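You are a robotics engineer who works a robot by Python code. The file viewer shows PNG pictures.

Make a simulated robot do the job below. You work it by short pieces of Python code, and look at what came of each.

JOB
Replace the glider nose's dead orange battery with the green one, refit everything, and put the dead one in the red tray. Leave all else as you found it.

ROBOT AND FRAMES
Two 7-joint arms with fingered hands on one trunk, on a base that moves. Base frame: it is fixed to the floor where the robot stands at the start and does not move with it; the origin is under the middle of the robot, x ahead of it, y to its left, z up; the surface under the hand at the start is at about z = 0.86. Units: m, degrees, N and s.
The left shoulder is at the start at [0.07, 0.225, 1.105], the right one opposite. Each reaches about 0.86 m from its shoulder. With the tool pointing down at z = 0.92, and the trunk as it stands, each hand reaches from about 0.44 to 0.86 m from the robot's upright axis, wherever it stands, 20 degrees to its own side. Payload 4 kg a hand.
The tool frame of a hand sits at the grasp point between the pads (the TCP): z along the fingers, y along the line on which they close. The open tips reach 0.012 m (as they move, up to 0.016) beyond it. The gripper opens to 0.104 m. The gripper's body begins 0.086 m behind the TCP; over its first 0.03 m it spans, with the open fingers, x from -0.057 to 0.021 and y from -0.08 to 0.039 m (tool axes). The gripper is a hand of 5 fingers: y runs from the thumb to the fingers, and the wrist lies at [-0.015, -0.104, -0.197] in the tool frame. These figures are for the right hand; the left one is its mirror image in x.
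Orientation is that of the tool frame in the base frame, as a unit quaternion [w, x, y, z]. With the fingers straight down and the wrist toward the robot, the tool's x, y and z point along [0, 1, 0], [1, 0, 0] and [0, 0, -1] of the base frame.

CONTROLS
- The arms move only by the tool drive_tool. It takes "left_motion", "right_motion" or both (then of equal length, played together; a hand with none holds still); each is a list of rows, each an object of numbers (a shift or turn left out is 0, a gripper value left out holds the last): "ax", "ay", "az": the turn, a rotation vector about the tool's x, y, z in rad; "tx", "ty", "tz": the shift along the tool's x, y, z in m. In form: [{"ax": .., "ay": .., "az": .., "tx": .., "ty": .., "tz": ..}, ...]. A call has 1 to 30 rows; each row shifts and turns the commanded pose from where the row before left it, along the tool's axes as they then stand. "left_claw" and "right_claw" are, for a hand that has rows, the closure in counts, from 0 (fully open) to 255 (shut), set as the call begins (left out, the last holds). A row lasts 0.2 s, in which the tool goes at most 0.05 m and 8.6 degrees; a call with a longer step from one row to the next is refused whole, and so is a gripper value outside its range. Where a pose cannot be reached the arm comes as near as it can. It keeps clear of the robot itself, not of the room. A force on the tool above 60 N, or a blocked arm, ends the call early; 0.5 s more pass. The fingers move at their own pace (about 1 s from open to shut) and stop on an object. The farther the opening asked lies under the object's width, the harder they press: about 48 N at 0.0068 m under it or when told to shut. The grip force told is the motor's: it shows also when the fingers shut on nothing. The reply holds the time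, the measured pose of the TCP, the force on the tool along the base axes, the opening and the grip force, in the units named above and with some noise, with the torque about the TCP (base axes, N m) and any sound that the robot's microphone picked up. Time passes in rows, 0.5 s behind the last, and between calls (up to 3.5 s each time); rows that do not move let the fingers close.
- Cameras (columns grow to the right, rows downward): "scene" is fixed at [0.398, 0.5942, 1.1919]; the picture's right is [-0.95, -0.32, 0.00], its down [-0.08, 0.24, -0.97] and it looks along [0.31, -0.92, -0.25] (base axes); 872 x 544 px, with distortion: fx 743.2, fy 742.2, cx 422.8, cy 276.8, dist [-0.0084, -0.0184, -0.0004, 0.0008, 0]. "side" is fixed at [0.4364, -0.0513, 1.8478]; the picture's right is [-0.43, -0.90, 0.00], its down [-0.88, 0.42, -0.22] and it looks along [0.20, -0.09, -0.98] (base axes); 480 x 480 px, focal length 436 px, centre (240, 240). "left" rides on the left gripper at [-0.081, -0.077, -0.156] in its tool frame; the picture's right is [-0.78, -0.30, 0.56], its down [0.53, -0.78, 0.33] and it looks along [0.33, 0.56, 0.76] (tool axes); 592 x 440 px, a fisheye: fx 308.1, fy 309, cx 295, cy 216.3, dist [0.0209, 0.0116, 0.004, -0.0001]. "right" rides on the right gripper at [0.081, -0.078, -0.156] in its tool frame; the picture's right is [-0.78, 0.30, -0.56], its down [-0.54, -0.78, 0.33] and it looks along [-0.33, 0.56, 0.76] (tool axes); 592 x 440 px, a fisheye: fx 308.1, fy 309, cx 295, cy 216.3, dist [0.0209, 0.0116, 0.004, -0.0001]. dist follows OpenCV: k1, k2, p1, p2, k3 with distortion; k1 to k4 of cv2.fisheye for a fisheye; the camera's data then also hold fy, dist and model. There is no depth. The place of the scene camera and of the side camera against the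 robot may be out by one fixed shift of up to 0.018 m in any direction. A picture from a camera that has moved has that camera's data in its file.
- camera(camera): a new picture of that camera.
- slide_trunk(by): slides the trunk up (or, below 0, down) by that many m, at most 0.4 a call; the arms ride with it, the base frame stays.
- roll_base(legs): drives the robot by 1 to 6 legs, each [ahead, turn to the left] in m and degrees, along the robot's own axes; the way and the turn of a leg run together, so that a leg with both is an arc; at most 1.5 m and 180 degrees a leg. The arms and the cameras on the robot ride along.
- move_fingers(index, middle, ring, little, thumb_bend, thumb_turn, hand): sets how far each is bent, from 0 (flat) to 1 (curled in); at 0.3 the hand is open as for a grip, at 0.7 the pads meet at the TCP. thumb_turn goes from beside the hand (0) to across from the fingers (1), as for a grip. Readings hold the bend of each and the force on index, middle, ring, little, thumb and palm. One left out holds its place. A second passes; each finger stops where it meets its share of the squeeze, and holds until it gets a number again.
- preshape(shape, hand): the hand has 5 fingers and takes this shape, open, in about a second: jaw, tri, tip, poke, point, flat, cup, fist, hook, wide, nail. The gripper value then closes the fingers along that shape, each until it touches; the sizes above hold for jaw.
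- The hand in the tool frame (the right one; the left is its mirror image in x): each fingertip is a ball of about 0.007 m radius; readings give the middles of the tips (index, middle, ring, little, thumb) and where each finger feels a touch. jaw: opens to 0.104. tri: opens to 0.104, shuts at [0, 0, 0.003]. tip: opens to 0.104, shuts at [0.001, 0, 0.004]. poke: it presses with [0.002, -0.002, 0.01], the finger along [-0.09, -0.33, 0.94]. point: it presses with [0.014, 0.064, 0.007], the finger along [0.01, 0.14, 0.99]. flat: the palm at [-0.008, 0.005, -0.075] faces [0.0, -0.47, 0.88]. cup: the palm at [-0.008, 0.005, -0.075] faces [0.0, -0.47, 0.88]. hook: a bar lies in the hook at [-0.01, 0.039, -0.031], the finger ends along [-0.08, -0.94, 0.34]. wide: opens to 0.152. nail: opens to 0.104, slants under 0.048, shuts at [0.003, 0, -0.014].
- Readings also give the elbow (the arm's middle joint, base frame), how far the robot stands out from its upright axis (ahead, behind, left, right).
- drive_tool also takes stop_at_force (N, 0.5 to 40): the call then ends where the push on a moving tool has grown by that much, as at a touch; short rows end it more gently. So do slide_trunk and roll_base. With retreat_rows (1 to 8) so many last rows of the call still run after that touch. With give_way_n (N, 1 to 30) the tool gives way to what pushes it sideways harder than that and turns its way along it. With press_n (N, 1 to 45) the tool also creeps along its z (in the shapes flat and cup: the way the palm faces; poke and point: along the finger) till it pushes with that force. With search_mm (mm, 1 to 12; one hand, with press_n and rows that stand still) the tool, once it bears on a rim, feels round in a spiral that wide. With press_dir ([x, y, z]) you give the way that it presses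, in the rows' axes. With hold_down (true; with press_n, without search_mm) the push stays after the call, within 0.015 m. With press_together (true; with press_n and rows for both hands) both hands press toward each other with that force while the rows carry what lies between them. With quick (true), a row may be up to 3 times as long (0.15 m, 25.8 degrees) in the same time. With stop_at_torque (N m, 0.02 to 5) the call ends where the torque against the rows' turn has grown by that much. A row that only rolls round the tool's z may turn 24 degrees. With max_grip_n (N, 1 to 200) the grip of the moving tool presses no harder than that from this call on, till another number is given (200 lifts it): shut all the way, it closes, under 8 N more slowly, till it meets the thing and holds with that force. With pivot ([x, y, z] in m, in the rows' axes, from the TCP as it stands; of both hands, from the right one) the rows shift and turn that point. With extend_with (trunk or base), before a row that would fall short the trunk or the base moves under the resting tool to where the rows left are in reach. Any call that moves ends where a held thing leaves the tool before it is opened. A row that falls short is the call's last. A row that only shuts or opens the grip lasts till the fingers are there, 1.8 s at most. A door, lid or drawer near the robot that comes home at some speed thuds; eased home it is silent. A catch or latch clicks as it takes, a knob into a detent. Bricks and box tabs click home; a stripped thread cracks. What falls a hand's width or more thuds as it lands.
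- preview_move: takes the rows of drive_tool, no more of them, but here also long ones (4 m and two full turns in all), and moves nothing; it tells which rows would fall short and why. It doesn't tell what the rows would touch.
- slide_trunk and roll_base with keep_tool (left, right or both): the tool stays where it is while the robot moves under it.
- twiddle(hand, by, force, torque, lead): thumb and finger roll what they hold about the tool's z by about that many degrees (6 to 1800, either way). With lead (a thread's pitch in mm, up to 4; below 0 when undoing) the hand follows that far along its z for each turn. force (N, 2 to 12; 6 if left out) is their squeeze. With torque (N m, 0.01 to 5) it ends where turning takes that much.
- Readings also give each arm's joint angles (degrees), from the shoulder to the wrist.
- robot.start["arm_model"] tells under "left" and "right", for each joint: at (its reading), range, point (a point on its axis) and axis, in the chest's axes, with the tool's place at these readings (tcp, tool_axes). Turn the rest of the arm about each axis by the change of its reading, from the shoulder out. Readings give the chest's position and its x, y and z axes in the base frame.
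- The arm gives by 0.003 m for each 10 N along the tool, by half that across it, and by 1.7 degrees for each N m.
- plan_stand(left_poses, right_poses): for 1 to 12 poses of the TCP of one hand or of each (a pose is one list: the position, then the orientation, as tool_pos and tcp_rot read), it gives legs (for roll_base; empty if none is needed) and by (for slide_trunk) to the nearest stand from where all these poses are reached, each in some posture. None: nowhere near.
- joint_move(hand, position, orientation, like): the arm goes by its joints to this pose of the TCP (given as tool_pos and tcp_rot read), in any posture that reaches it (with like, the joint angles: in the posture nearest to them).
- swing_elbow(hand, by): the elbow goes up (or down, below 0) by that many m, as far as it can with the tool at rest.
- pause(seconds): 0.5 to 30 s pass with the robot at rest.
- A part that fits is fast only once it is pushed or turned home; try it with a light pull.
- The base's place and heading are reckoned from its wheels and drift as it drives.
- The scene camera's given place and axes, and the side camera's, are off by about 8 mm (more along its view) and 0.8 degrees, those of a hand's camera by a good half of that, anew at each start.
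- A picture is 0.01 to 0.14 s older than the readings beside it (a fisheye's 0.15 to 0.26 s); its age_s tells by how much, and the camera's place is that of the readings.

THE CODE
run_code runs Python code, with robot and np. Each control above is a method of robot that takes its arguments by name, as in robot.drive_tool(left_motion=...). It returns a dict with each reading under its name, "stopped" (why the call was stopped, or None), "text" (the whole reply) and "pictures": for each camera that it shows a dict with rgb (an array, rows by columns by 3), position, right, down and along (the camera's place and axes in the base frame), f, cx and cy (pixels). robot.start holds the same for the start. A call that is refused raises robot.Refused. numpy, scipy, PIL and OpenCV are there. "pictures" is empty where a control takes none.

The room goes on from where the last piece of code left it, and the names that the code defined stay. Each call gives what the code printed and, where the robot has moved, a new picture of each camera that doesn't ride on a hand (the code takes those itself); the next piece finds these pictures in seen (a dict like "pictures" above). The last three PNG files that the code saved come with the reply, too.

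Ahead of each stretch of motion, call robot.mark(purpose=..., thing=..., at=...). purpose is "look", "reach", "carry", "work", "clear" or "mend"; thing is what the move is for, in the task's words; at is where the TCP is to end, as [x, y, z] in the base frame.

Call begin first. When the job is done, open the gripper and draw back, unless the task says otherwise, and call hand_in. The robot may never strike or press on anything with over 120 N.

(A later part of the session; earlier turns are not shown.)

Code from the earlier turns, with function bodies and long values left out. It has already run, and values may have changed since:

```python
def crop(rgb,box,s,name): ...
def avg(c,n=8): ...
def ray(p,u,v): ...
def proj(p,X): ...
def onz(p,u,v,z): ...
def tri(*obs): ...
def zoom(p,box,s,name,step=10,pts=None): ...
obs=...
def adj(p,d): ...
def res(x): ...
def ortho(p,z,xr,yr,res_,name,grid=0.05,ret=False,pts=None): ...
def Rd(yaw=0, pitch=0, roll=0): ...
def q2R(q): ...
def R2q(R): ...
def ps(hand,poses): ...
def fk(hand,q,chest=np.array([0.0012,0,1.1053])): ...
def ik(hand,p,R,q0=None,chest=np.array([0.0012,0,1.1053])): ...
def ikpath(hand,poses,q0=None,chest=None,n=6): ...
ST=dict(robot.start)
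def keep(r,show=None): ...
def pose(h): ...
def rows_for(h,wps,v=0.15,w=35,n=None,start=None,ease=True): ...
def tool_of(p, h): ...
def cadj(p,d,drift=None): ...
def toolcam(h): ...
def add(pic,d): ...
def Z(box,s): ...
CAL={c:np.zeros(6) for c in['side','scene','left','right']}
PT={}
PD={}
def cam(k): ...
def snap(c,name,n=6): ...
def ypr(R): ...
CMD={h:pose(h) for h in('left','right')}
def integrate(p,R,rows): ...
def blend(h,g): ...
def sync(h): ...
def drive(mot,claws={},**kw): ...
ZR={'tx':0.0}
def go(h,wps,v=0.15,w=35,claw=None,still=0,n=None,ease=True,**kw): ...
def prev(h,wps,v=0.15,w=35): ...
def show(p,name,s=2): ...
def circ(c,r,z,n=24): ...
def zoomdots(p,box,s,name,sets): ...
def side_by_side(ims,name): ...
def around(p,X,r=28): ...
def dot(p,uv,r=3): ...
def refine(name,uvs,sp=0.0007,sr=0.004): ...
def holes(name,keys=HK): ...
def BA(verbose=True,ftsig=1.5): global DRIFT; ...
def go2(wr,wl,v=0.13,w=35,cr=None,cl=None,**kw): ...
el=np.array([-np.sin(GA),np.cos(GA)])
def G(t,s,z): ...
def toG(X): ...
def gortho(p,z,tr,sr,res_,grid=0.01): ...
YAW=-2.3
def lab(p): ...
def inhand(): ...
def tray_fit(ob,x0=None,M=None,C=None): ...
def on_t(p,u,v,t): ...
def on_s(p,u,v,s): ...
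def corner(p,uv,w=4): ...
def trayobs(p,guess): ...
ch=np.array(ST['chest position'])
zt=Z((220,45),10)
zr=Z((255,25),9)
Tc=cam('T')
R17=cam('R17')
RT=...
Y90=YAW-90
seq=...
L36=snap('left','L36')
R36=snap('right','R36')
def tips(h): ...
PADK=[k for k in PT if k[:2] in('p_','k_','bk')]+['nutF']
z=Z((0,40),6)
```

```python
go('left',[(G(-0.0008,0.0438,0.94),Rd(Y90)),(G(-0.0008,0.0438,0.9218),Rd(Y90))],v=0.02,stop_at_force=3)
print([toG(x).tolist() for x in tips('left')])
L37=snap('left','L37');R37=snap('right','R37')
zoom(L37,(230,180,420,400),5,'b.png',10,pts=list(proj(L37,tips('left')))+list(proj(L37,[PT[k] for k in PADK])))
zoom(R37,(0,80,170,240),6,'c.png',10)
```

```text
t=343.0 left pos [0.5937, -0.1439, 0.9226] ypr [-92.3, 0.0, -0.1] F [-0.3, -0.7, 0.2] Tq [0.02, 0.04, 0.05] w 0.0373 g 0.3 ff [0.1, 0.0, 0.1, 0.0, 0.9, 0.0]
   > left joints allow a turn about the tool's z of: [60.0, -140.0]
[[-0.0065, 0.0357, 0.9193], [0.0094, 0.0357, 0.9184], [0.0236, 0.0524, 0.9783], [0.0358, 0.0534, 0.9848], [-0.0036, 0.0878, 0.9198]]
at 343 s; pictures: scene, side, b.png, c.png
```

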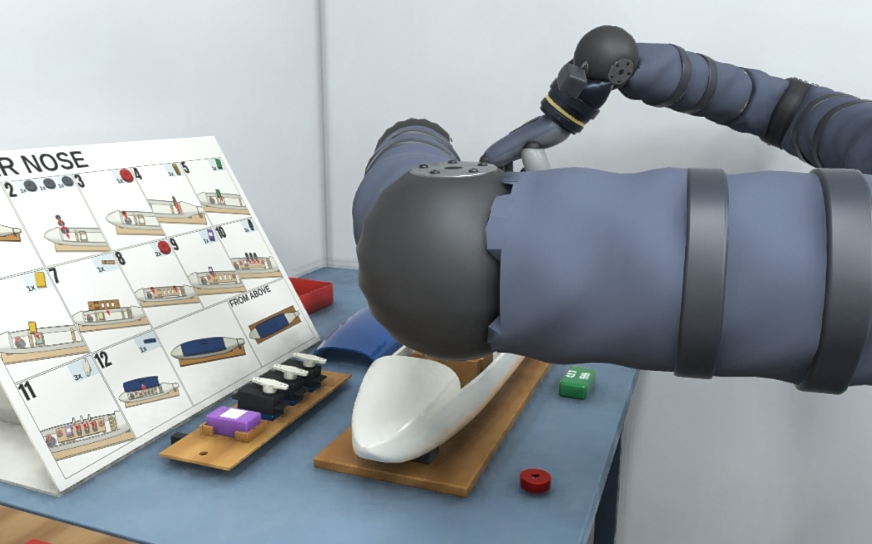

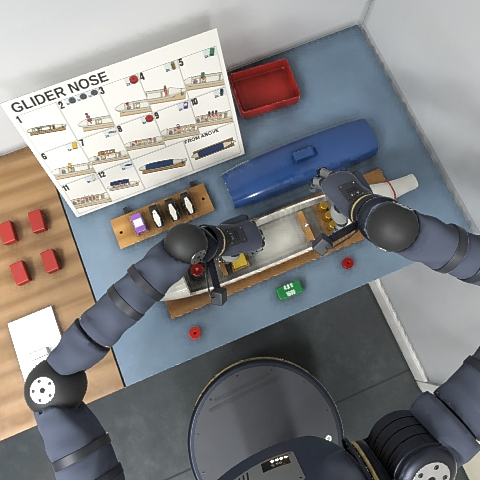

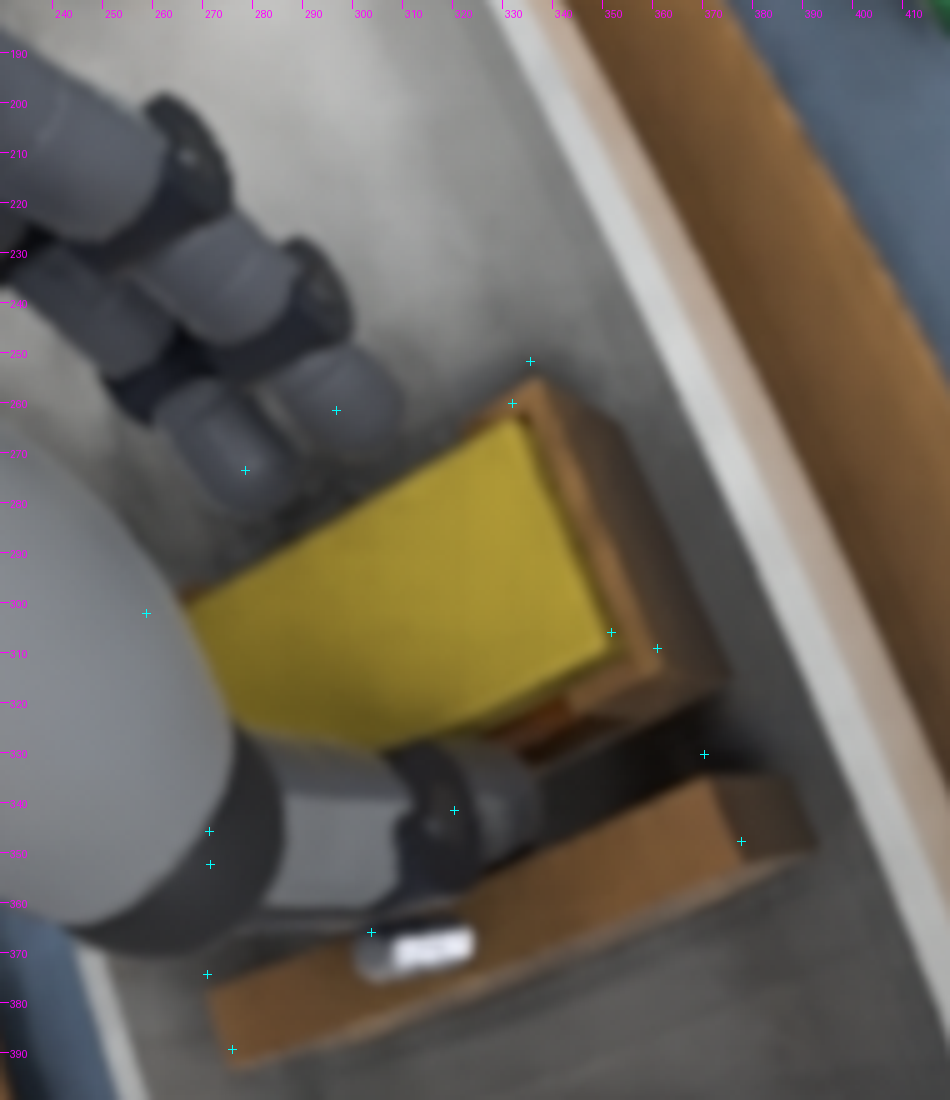

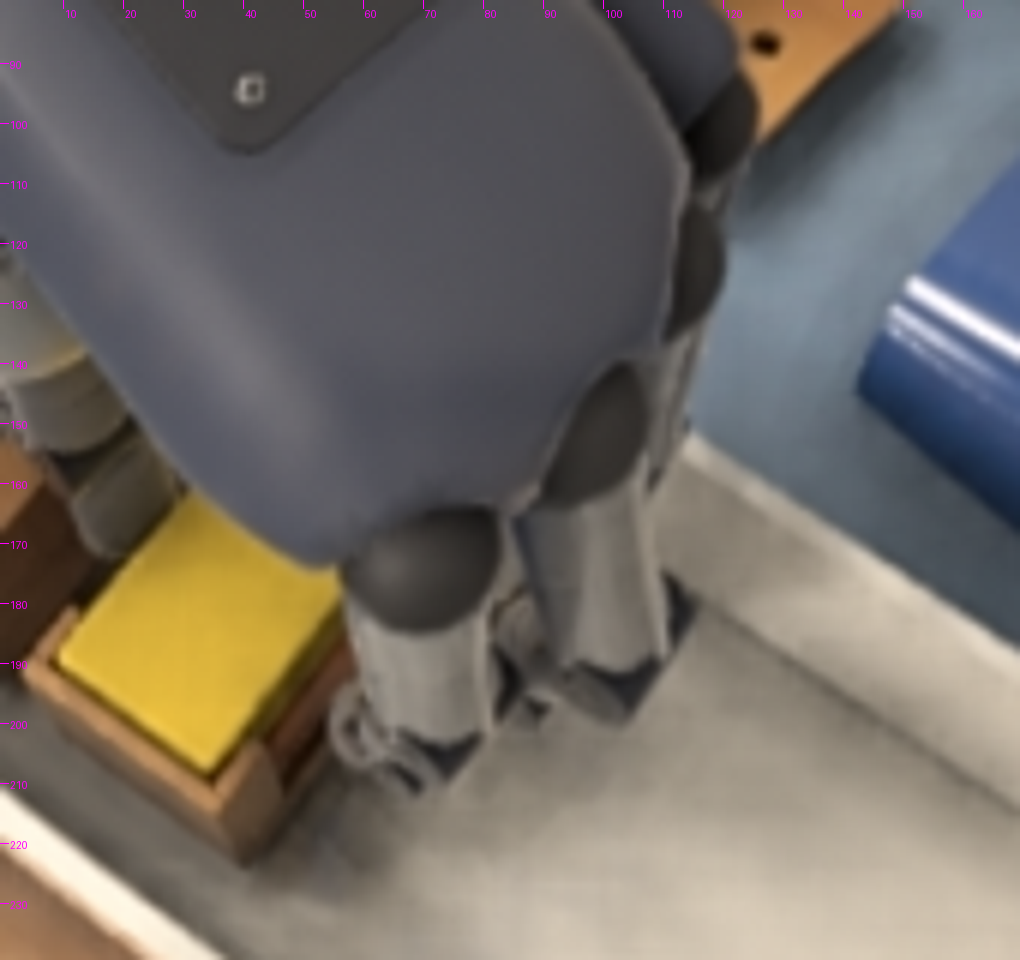

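```python
print(ST['left_touch'])
def camtool(p,h):
    """TCP pose implied by a refined picture"""
    tc=cadj(toolcam(h),CAL[h]);Rc=np.stack([p['right'],p['down'],p['along']],1);Rt=np.stack([tc['right'],tc['down'],tc['along']],1)
    R=Rc@Rt.T;return p['position']-R@tc['position'],R
z=Z((230,180),5)
L37=refine('L37',{'p_rn':z(513,417),'p_fn':z(610,647),'k_rn':z(537,375),'bk_rn':z(706,775),'bk_fn':z(743,860),'bk_rf':z(207,993),'bk_ff':z(234,1070),'nutF':z(372,957)},sp=0.001)
tp,tR=camtool(L37,'left');print(toG(tp),ypr(tR),toG(CMD['left'][0]))
p,R=CMD['left']
go('left',[(p+[0,0,-0.0012],None)],n=1,max_grip_n=5)
keep(robot.move_fingers(index=0.8,middle=0.8,thumb_bend=0.5,hand='left'),'left')
print(ST['left_bend'],ST['left_fingertips'],ST['left_touch'])
L38=snap('left','L38');zoom(L38,(230,180,420,400),5,'b.png',10)
```

```text
[None, None, None, None, [0.0015, -0.0541, -0.0169]]
L37 corr [ 0.0003 -0.0011  0.0016  0.0026 -0.0003  0.0026] rms 0.43
[-0.0027  0.0436  0.9217] [-92.4, 0.1, 0.1] [-9.000e-04  4.440e-02  9.221e-01]
t=343.7 left pos [0.5939, -0.1441, 0.9204] ypr [-92.3, 0.0, -0.1] F [0.3, -0.2, 0.3] Tq [0.04, 0.0, 0.01] w 0.0357 g 0.8 ff [0.1, 0.0, 0.1, 0.0, 0.7, 0.0]
   > left joints allow a turn about the tool's z of: [60.0, -140.0]
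t=345.0 left pos [0.5942, -0.1436, 0.92] ypr [-92.4, 0.0, -0.1] F [0.0, 2.5, 0.3] Tq [0.01, -0.01, -0.05] w 0.0274 g 2.6 ff [0.7, 0.9, 0.0, 0.0, 3.2, 0.0]
[0.71, 0.72, 0.95, 0.96, 0.51, 0.99] [[-0.006, 0.0045, 0.0032], [0.0101, 0.0032, -0.0002], [0.0246, -0.0068, -0.0557], [0.0368, -0.0078, -0.0623], [-0.0021, -0.0391, 0.0037]] [[-0.0057, -0.0035, 0.0033], [0.0104, -0.0033, -0.0003], None, None, [-0.002, -0.0329, 0.0034]]
at 345 s; pictures: scene, side, b.png
```

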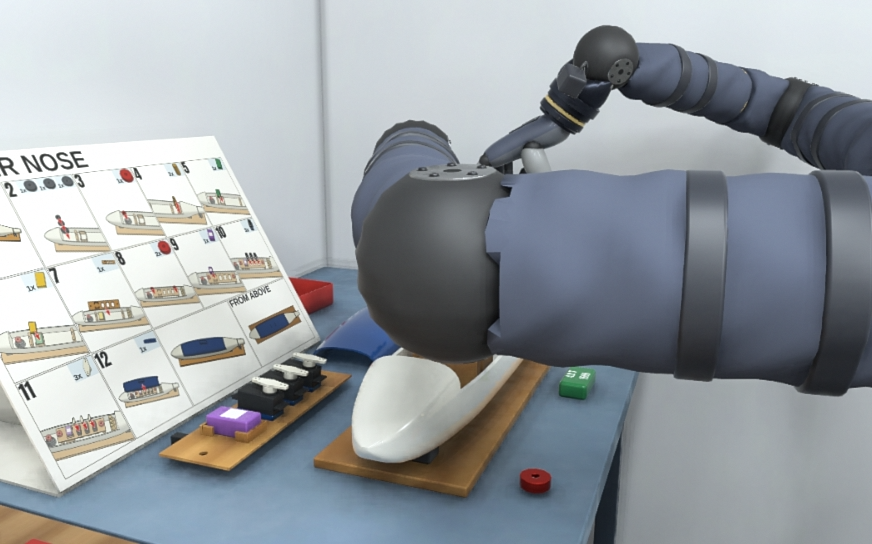

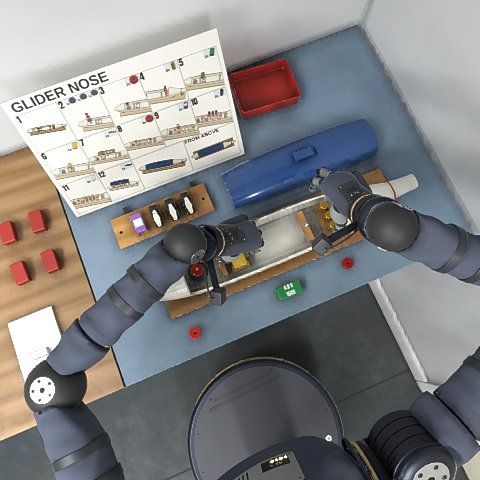

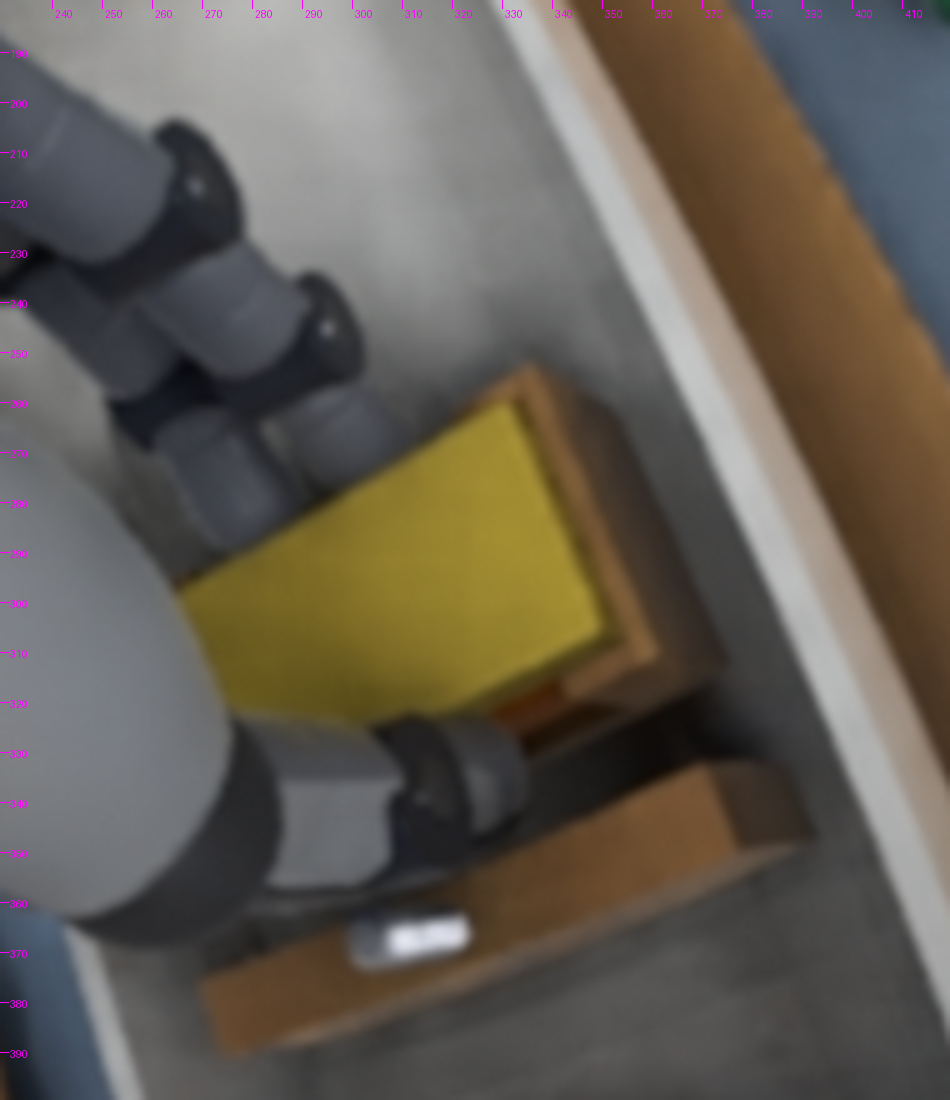

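```python
PAD_GRIP=CMD['left']
robot.mark(purpose='carry',thing='yellow pad',at=[0.55,0.15,1.02])
p,R=CMD['left']
go('left',[(p+np.r_[el*0.0005,0.003],None),(p+np.r_[el*0.0003,0.03],None)],v=0.022)
print(ST['left_bend'],ST['left_fingertips'],ST['left_touch'])
L39=snap('left','L39');zoom(L39,(230,180,420,400),5,'b.png',10)
R39=snap('right','R39');zoom(R39,(0,80,170,240),6,'c.png',10)
```

```text
t=347.1 left pos [0.5932, -0.1441, 0.9505] ypr [-92.3, 0.0, -0.1] F [-0.1, -0.8, 0.5] Tq [0.04, 0.02, 0.03] w 0.0274 g 2.1 ff [1.2, 1.1, 0.0, 0.0, 2.1, 0.0]
   > left joints allow a turn about the tool's z of: [60.0, -130.0]
[0.71, 0.72, 0.95, 0.96, 0.51, 0.99] [[-0.0059, 0.0032, 0.0024], [0.0101, 0.0032, -0.0002], [0.0246, -0.0068, -0.0557], [0.0368, -0.0078, -0.0623], [-0.0021, -0.0391, 0.0037]] [[-0.0053, -0.0033, 0.0028], [0.0094, -0.0039, 0.0004], None, None, [-0.0017, -0.0338, 0.003]]
at 347 s; pictures: scene, side, b.png, c.png
```

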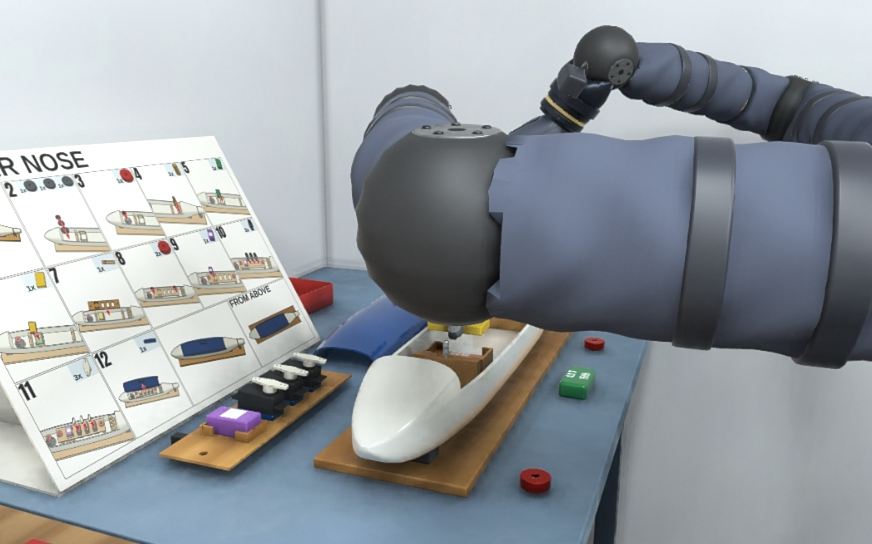

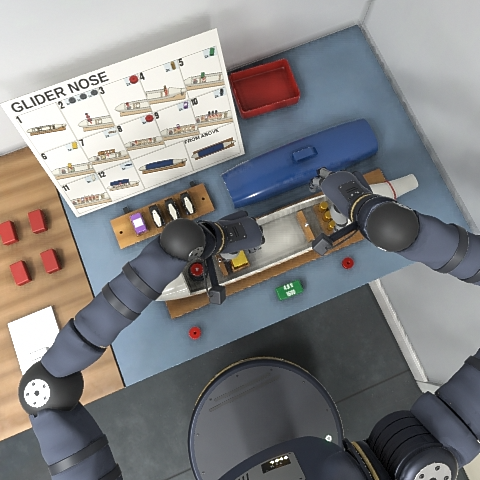

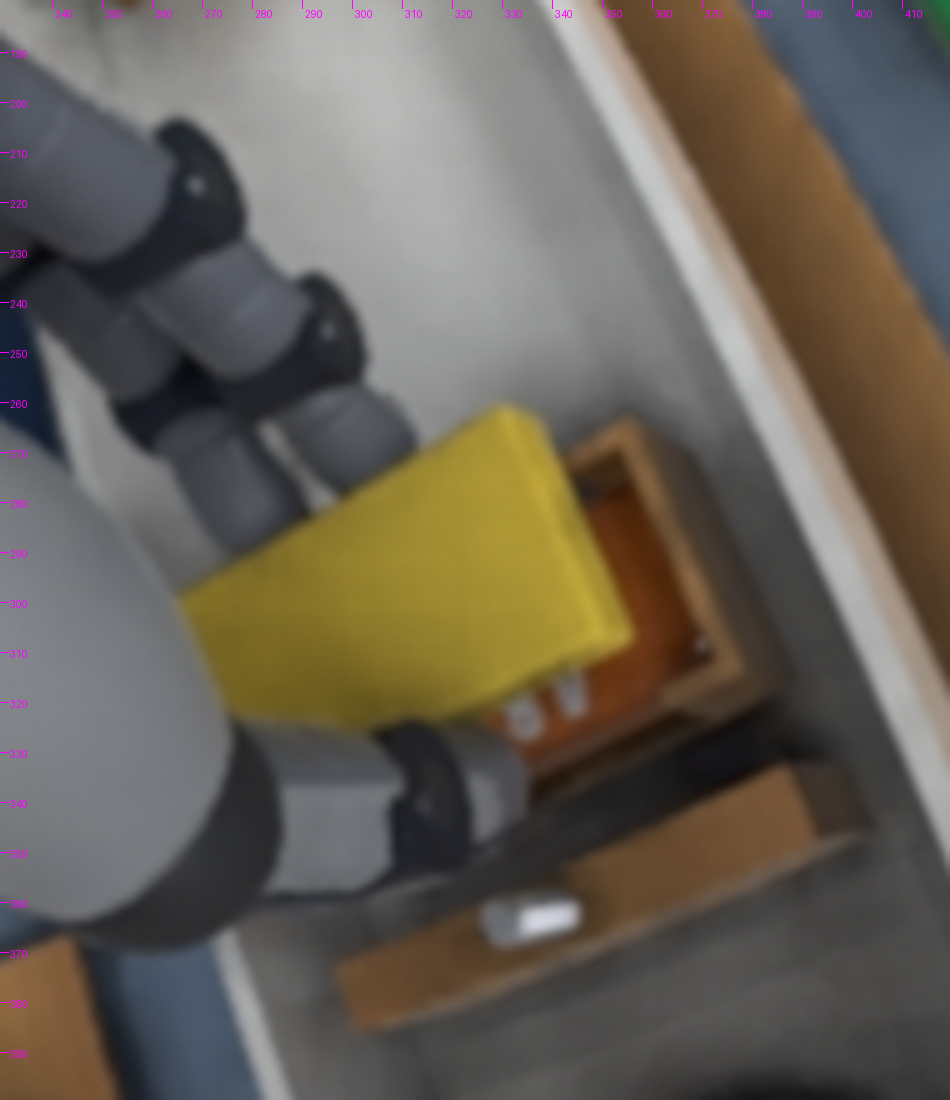

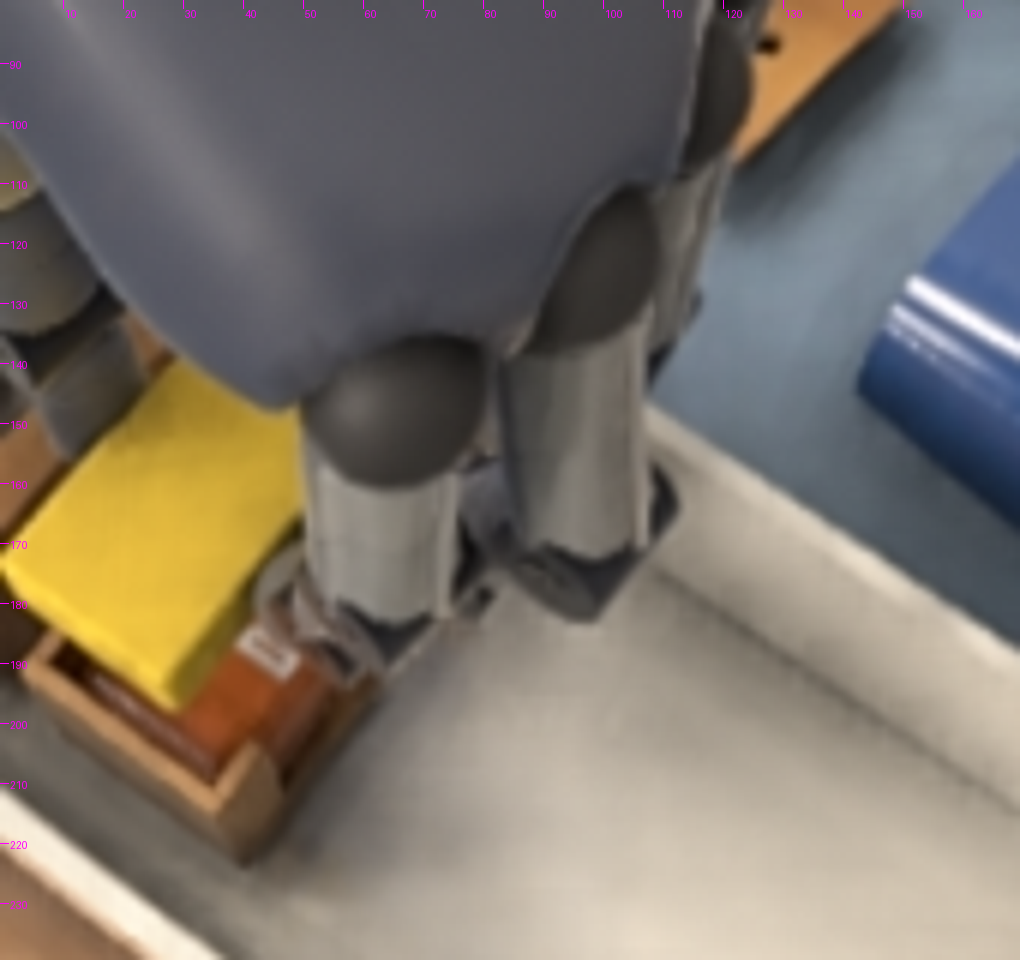

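```python
def Rbay(tilt=8,yaw=None): return Rd(Y90 if yaw is None else yaw,-tilt)
wl=[(G(-0.01,0.07,0.99),Rd(Y90)),(G(-0.05,0.2,1.0),Rd(-80)),(G(-0.06,0.31,0.99),Rd(-70))]
wr=[((0.592,-0.25,1.02),Rd(-45,-4)),(G(0,0.025,0.995),Rbay()),(G(0,0.036,0.96),Rbay())]
print(ikpath('left',wl,q0=ST['left_joint angles'],chest=ch))
print(ikpath('right',wr+[(G(0,0.038,0.908),Rbay())],q0=ST['right_joint angles'],chest=ch))
prev('right',wr+[(G(0,0.038,0.908),Rbay())],v=0.15,w=38)
print(Rbay().round(3))
```

```text
[([94.5, 10.8, -81.6, 81.3, 106.9, -65.4, -23.1], 0.0, [0.487, 0.267, 1.133]), ([96.6, 36.0, -81.5, 107.2, 103.9, -63.5, -8.3], 0.0, [0.437, 0.402, 1.139]), ([95.4, 55.4, -81.0, 116.2, 104.2, -64.0, -8.9], 0.0, [0.363, 0.485, 1.127])]
[([118.8, 49.9, -102.6, 115.1, -101.1, 100.9, -75.0], 0.0, [0.362, -0.465, 1.211]), ([112.9, 28.0, -102.6, 96.9, -81.4, 113.2, -23.7], 0.0, [0.439, -0.363, 1.218]), ([109.6, 26.5, -104.1, 97.5, -83.3, 110.2, -21.0], 0.0, [0.448, -0.355, 1.202]), ([104.8, 26.0, -106.7, 98.5, -87.2, 105.8, -18.7], 0.0, [0.457, -0.353, 1.177])]
right hand would fall short: row 14, 15, 16, 17, 18 (row 14: the arm would meet the other arm; short by 0.017 m and 2.0 degrees; the last pose is in reach with the trunk moved by -0.15 m; with extend_with the robot looks for a place from which the rows are in reach)
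right fingertips at the last pose, as now bent (base frame): [[0.602, -0.197, 0.897], [0.584, -0.196, 0.897], [0.57, -0.151, 0.963], [0.558, -0.15, 0.97], [0.597, -0.103, 0.912]]
[[ 0.999 -0.04   0.006]
 [-0.04  -0.989  0.139]
 [ 0.    -0.139 -0.99 ]]
at 347 s; pictures: scene, side
```

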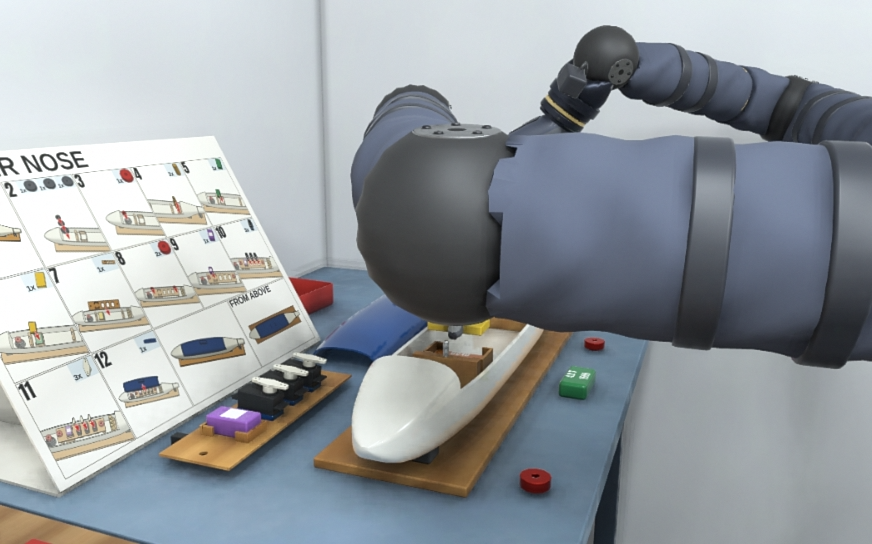

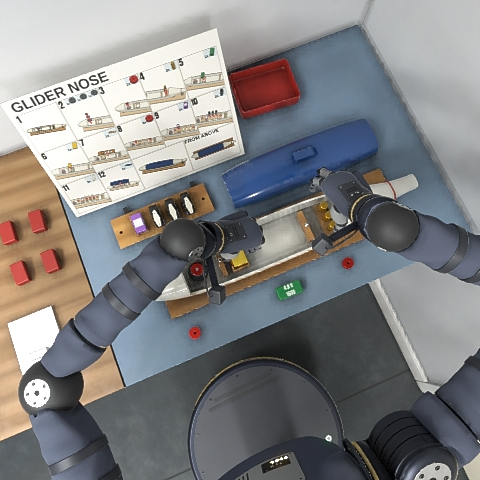

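```python
wl=[(G(-0.005,0.06,0.985),Rd(Y90)),(G(-0.04,0.18,1.0),Rd(-62)),((0.545,0.095,0.99),Rd(-35))]
print(ikpath('left',wl,q0=ST['left_joint angles'],chest=ch)[-1])
robot.mark(purpose='reach',thing='orange battery',at=list(G(0,0.038,0.909)))
keep(robot.move_fingers(index=0.72,middle=0.715,thumb_bend=0.39,hand='right'),'right')
wr=[((0.589,-0.31,1.02),Rd(-14,-1)),((0.592,-0.25,1.018),Rd(-55,-4)),(G(0,0.025,0.995),Rbay()),(G(0,0.036,0.965),Rbay())]
a=rows_for('right',wr,0.11,28,start=CMD['right']);b=rows_for('left',wl,0.12,30,start=CMD['left'])
print(len(a),len(b));b=b+[ZR]*(len(a)-len(b))
print(robot.preview_move(right_motion=a,left_motion=b)['text'])
```

```text
([104.4, 50.0, -89.3, 126.6, 78.4, -67.0, 46.8], 0.0, [0.381, 0.464, 1.161])
t=348.3 right pos [0.589, -0.3197, 1.0205] ypr [-2.5, -0.2, -0.1] F [0.1, 0.0, -0.9] Tq [0.01, 0.0, -0.02] w 0.0426 g 0.1 ff [0.0, 0.0, 0.0, 0.1, 0.0, 0.0]
19 13
every row is in reach
left fingertips at the last pose, as now bent (base frame): [[0.544, 0.089, 0.987], [0.553, 0.102, 0.989], [0.553, 0.12, 1.044], [0.558, 0.129, 1.051], [0.511, 0.116, 0.985]]
right fingertips at the last pose, as now bent (base frame): [[0.601, -0.161, 0.961], [0.583, -0.162, 0.961], [0.57, -0.152, 1.021], [0.558, -0.152, 1.028], [0.597, -0.105, 0.969]]
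at 348 s; pictures: scene, side
```

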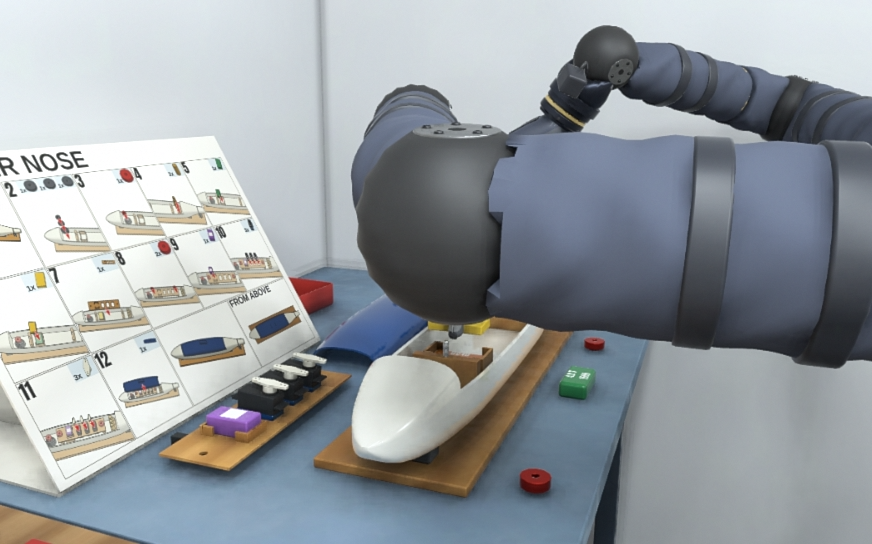

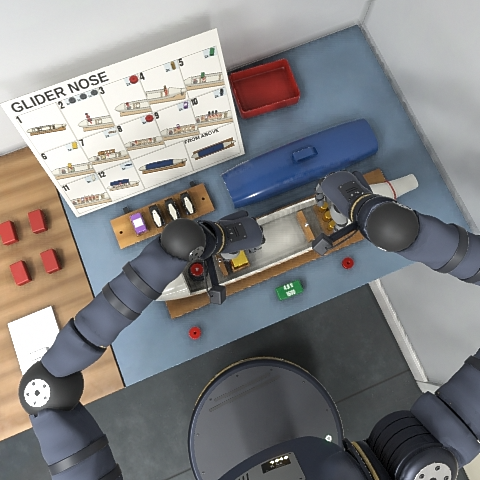

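```python
wl=[(G(-0.005,0.06,0.985),Rd(Y90)),(G(-0.035,0.17,1.0),Rd(-62)),((0.555,0.07,0.99),Rd(-32))]
b=rows_for('left',wl,0.11,30,start=CMD['left']);b=b+[ZR]*(len(a)-len(b))
drive({'right':a,'left':b})
print(ST['left_elbow'],ST['right_bend'],ST['right_fingertips']);print([toG(x).tolist() for x in tips('right')])
R40=snap('right','R40');L40=snap('left','L40');show(R40,'a.png')
zoom(R40,(170,180,360,420),5,'b.png',10,pts=list(proj(R40,tips('right')))+list(proj(R40,[PT[k] for k in PADK if k[0]!='p'])))
show(L40,'c.png')
```

```text
t=352.6 right pos [0.5946, -0.152, 0.9645] ypr [-92.4, -8.0, -0.1] F [1.0, -0.6, -0.6] Tq [0.03, 0.01, 0.01] w 0.0354 g 0.1 ff [0.0, 0.1, 0.0, 0.0, 0.1, 0.1]
   > left joints allow a turn about the tool's z of: [180.0, -110.0]
   > right joints allow a turn about the tool's z of: [210.0, -140.0]
t=352.6 left pos [0.5539, 0.0704, 0.9899] ypr [-32.0, -0.1, -0.1] F [-0.5, -0.3, 0.3] Tq [0.01, 0.0, -0.02] w 0.0274 g 2.1 ff [1.2, 1.0, 0.0, 0.1, 2.2, 0.1]
   > left joints allow a turn about the tool's z of: [180.0, -110.0]
   > right joints allow a turn about the tool's z of: [210.0, -140.0]
[0.4012, 0.4414, 1.1777] [0.72, 0.71, 0.95, 0.97, 0.44, 0.99] [[0.0055, 0.0013, 0.0023], [-0.0115, 0.0049, 0.0019], [-0.0249, -0.0064, -0.0551], [-0.0371, -0.008, -0.0622], [0.0004, -0.0483, 0.0035]]
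[[0.0056, 0.0366, 0.962], [-0.0114, 0.033, 0.9619], [-0.0247, 0.0362, 1.02], [-0.0369, 0.0368, 1.0272], [0.0006, 0.0859, 0.9678]]
at 353 s; pictures: scene, side, a.png, b.png, c.png
```

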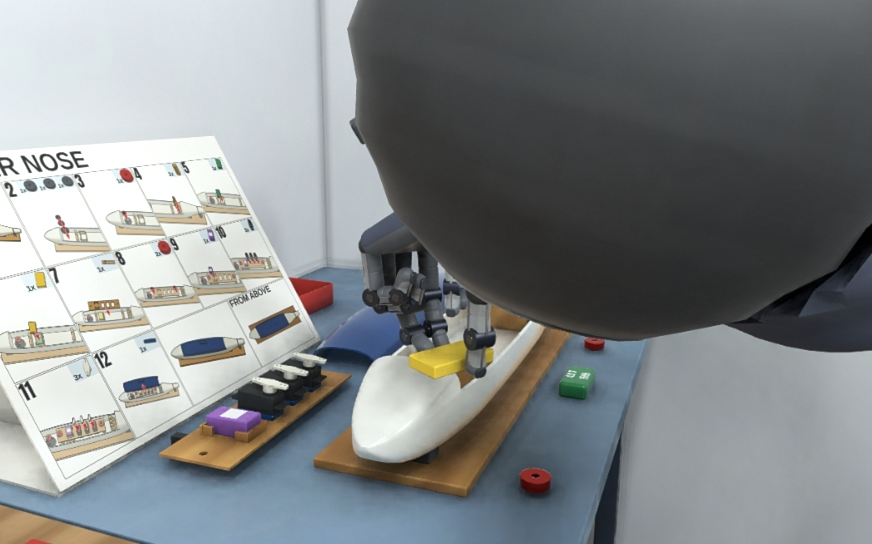

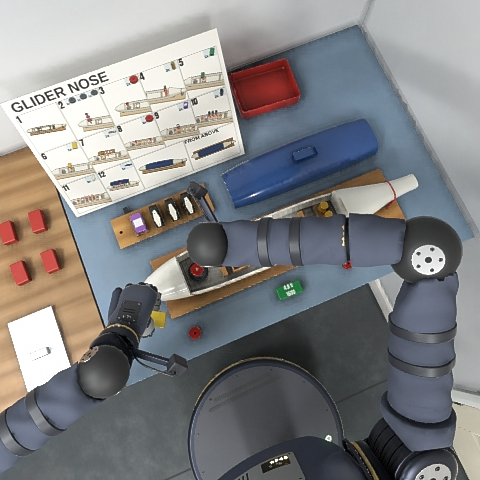

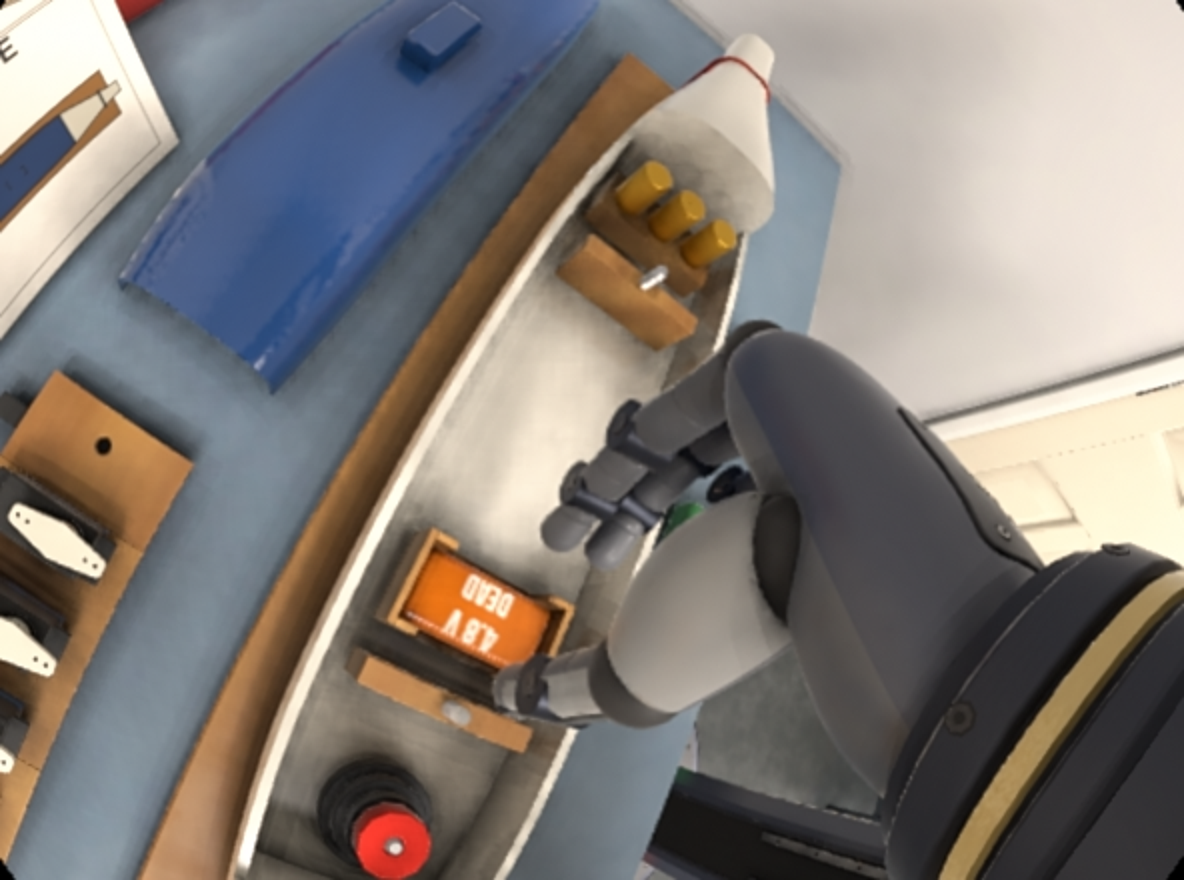

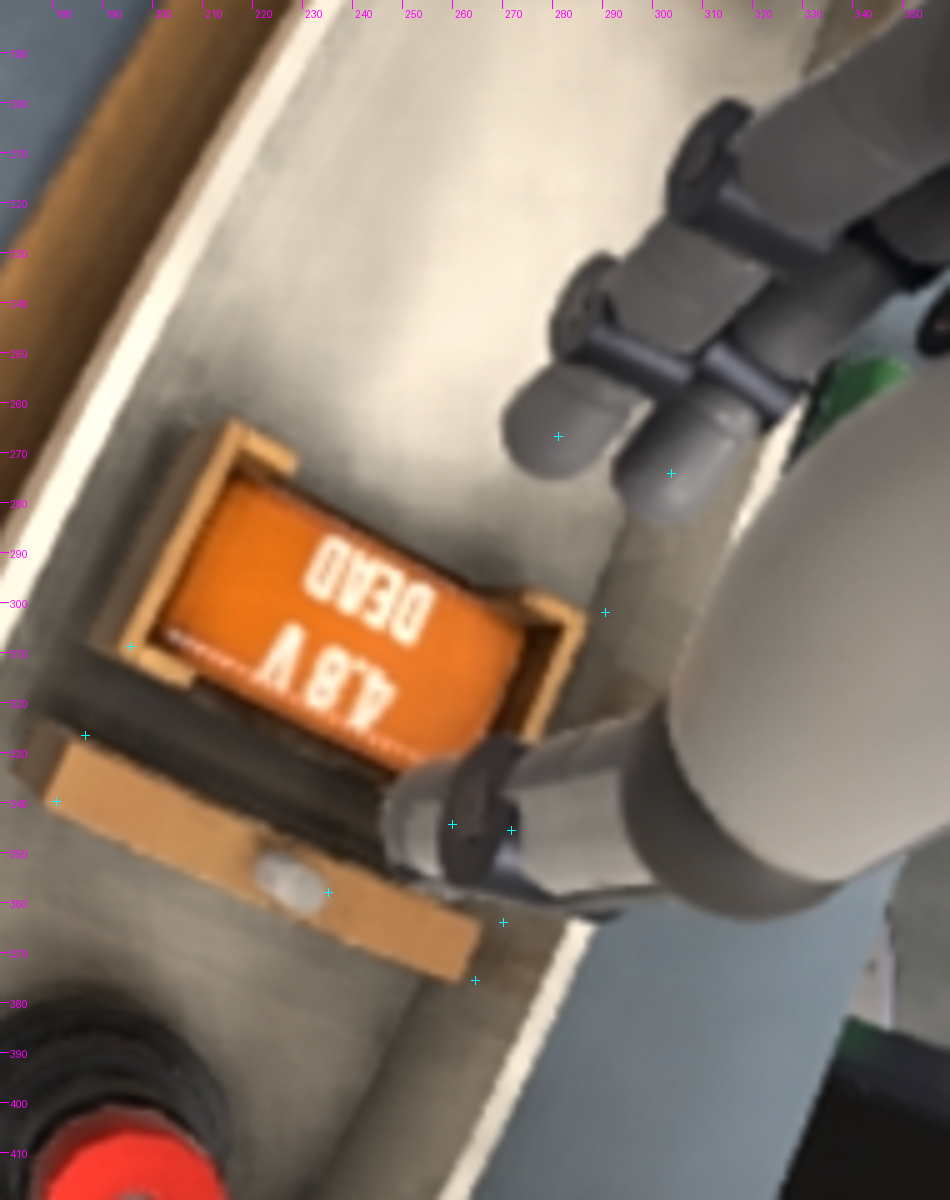

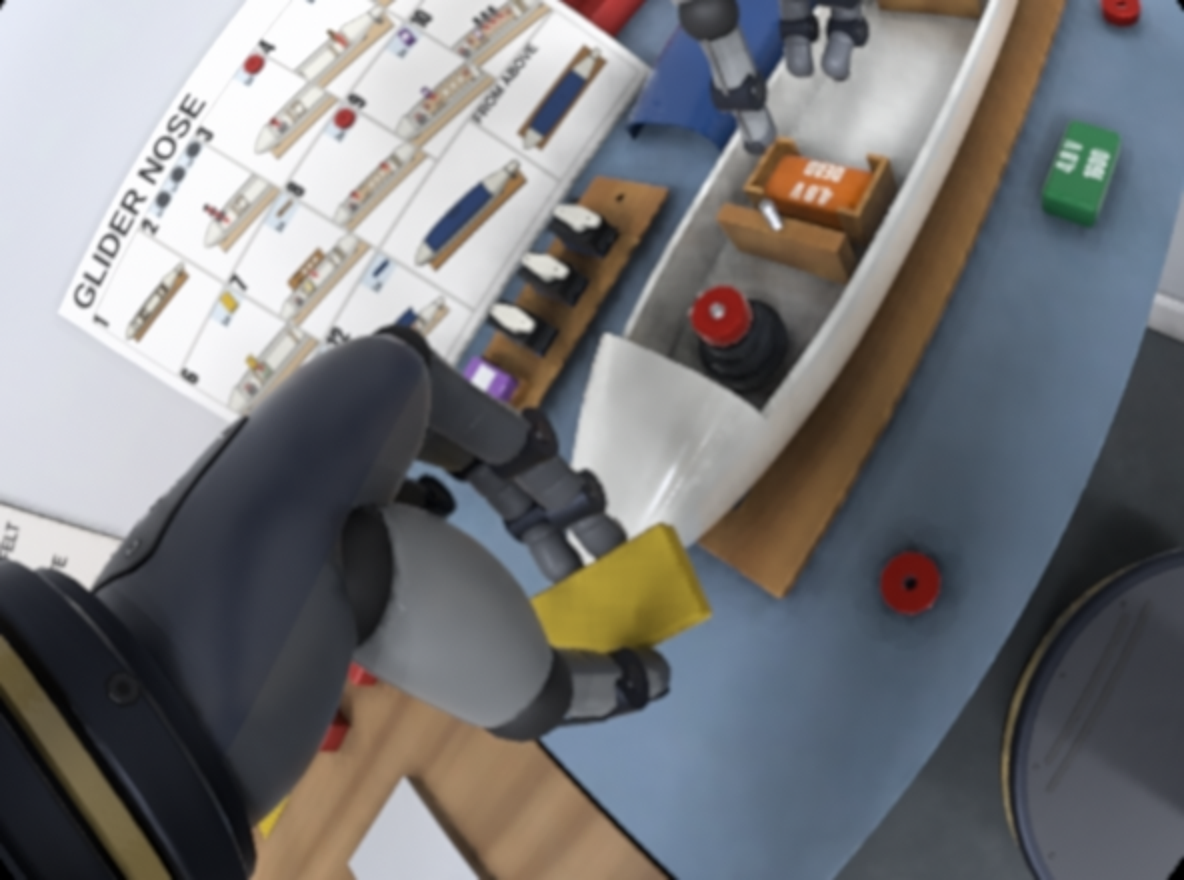

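```python
z=Z((170,180),5)
add('R40',{'k_rf':z(233,418),'k_ff':z(117,651),'k_rn':z(588,614),'bk_rf':z(74,739),'bk_ff':z(44,802),'bk_rn':z(482,926),'bk_fn':z(457,983),'nutF':z(305,892)})
z=Z((0,0),2)
add('R40',{'nutB':z(396,847),'nutR':z(662,272),'ib_r':z(179,143)})
BA(False)
for k in obs:
    if (k[:2] in('p_','k_','bk') or k[:3]=='nut') and k in PT: print(k,toG(PT[k]))
R40=cam('R40');L40=cam('L40');print(PD['R40'].round(4),toG(camtool(R40,'right')[0]))
side_by_side([gortho(R40,0.9135,(-0.04,0.04),(0.035,0.11),0.00012),gortho(L40,0.9135,(-0.04,0.04),(0.035,0.11),0.00012)],'a.png')
zoom(cam('R35'),(380,20,490,120),8,'b.png')
for q0 in [ST['right_joint angles']]:
    seq=[(G(0,0.036,0.99),Rbay()),((0.50,-0.2,0.99),Rbay(8,-140)),((0.46,-0.203,0.95),Rbay(8,YAW-180)),((0.457,-0.203,0.871),Rbay(8,YAW-180))]
    for w_,o in zip(seq,ikpath('right',seq,q0=q0,chest=ch)): print(np.round(w_[0],3),o)
    prev('right',seq,v=0.2,w=40)
```

```text
cost 99.2 n 344 drift [-0.0023 -0.0003  0.0003]
side [ 0.0089  0.0053  0.0101  0.004  -0.0004 -0.0087]
scene [ 0.015   0.013   0.0221  0.0115 -0.0106 -0.0064]
left [ 0.0011 -0.0031  0.0033 -0.005   0.0039  0.0029]
right [ 0.0028 -0.0016 -0.0021 -0.0084  0.0039 -0.0033]
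nutR [ 3.000e-04 -1.007e-01  9.387e-01]
nutF [0.     0.1001 0.9391]
nutB [-5.00e-04  1.52e-01  9.31e-01]
p_ff [0.0284 0.0784 0.9218]
p_rf [0.0285 0.0484 0.9217]
p_rn [-0.0288  0.0482  0.9208]
p_fn [-0.0288  0.0776  0.9197]
k_ff [0.0323 0.0817 0.9186]
k_rf [0.0326 0.0449 0.9199]
k_rn [-0.0324  0.0442  0.9191]
k_fn [-0.0326  0.0814  0.9184]
bk_ff [0.0333 0.1051 0.9236]
bk_rf [0.0335 0.0954 0.9239]
bk_rn [-0.0344  0.0951  0.9235]
bk_fn [-0.0344  0.1048  0.923 ]
[ 0.0011 -0.0001 -0.0003  0.0008  0.0021 -0.0008] [-6.000e-04  3.700e-02  9.645e-01]
[ 0.594 -0.154  0.99 ] ([122.5, 23.0, -116.4, 96.2, -73.1, 102.6, -25.0], 0.0, [0.427, -0.338, 1.264])
[ 0.5  -0.2   0.99] ([129.1, 33.7, -122.2, 108.0, -51.0, 101.3, 20.6], 0.0, [0.388, -0.394, 1.275])
[ 0.46  -0.203  0.95 ] ([130.2, 40.9, -130.2, 114.2, -41.2, 85.0, 54.8], 0.0, [0.367, -0.43, 1.262])
[ 0.457 -0.203  0.871] ([121.5, 39.4, -134.3, 115.6, -48.8, 75.0, 54.7], 0.0, [0.393, -0.424, 1.231])
every row is in reach
right fingertips at the last pose, as now bent (base frame): [[0.455, -0.208, 0.869], [0.453, -0.191, 0.869], [0.457, -0.177, 0.927], [0.458, -0.165, 0.934], [0.505, -0.204, 0.875]]
at 353 s; pictures: scene, side, a.png, b.png
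```

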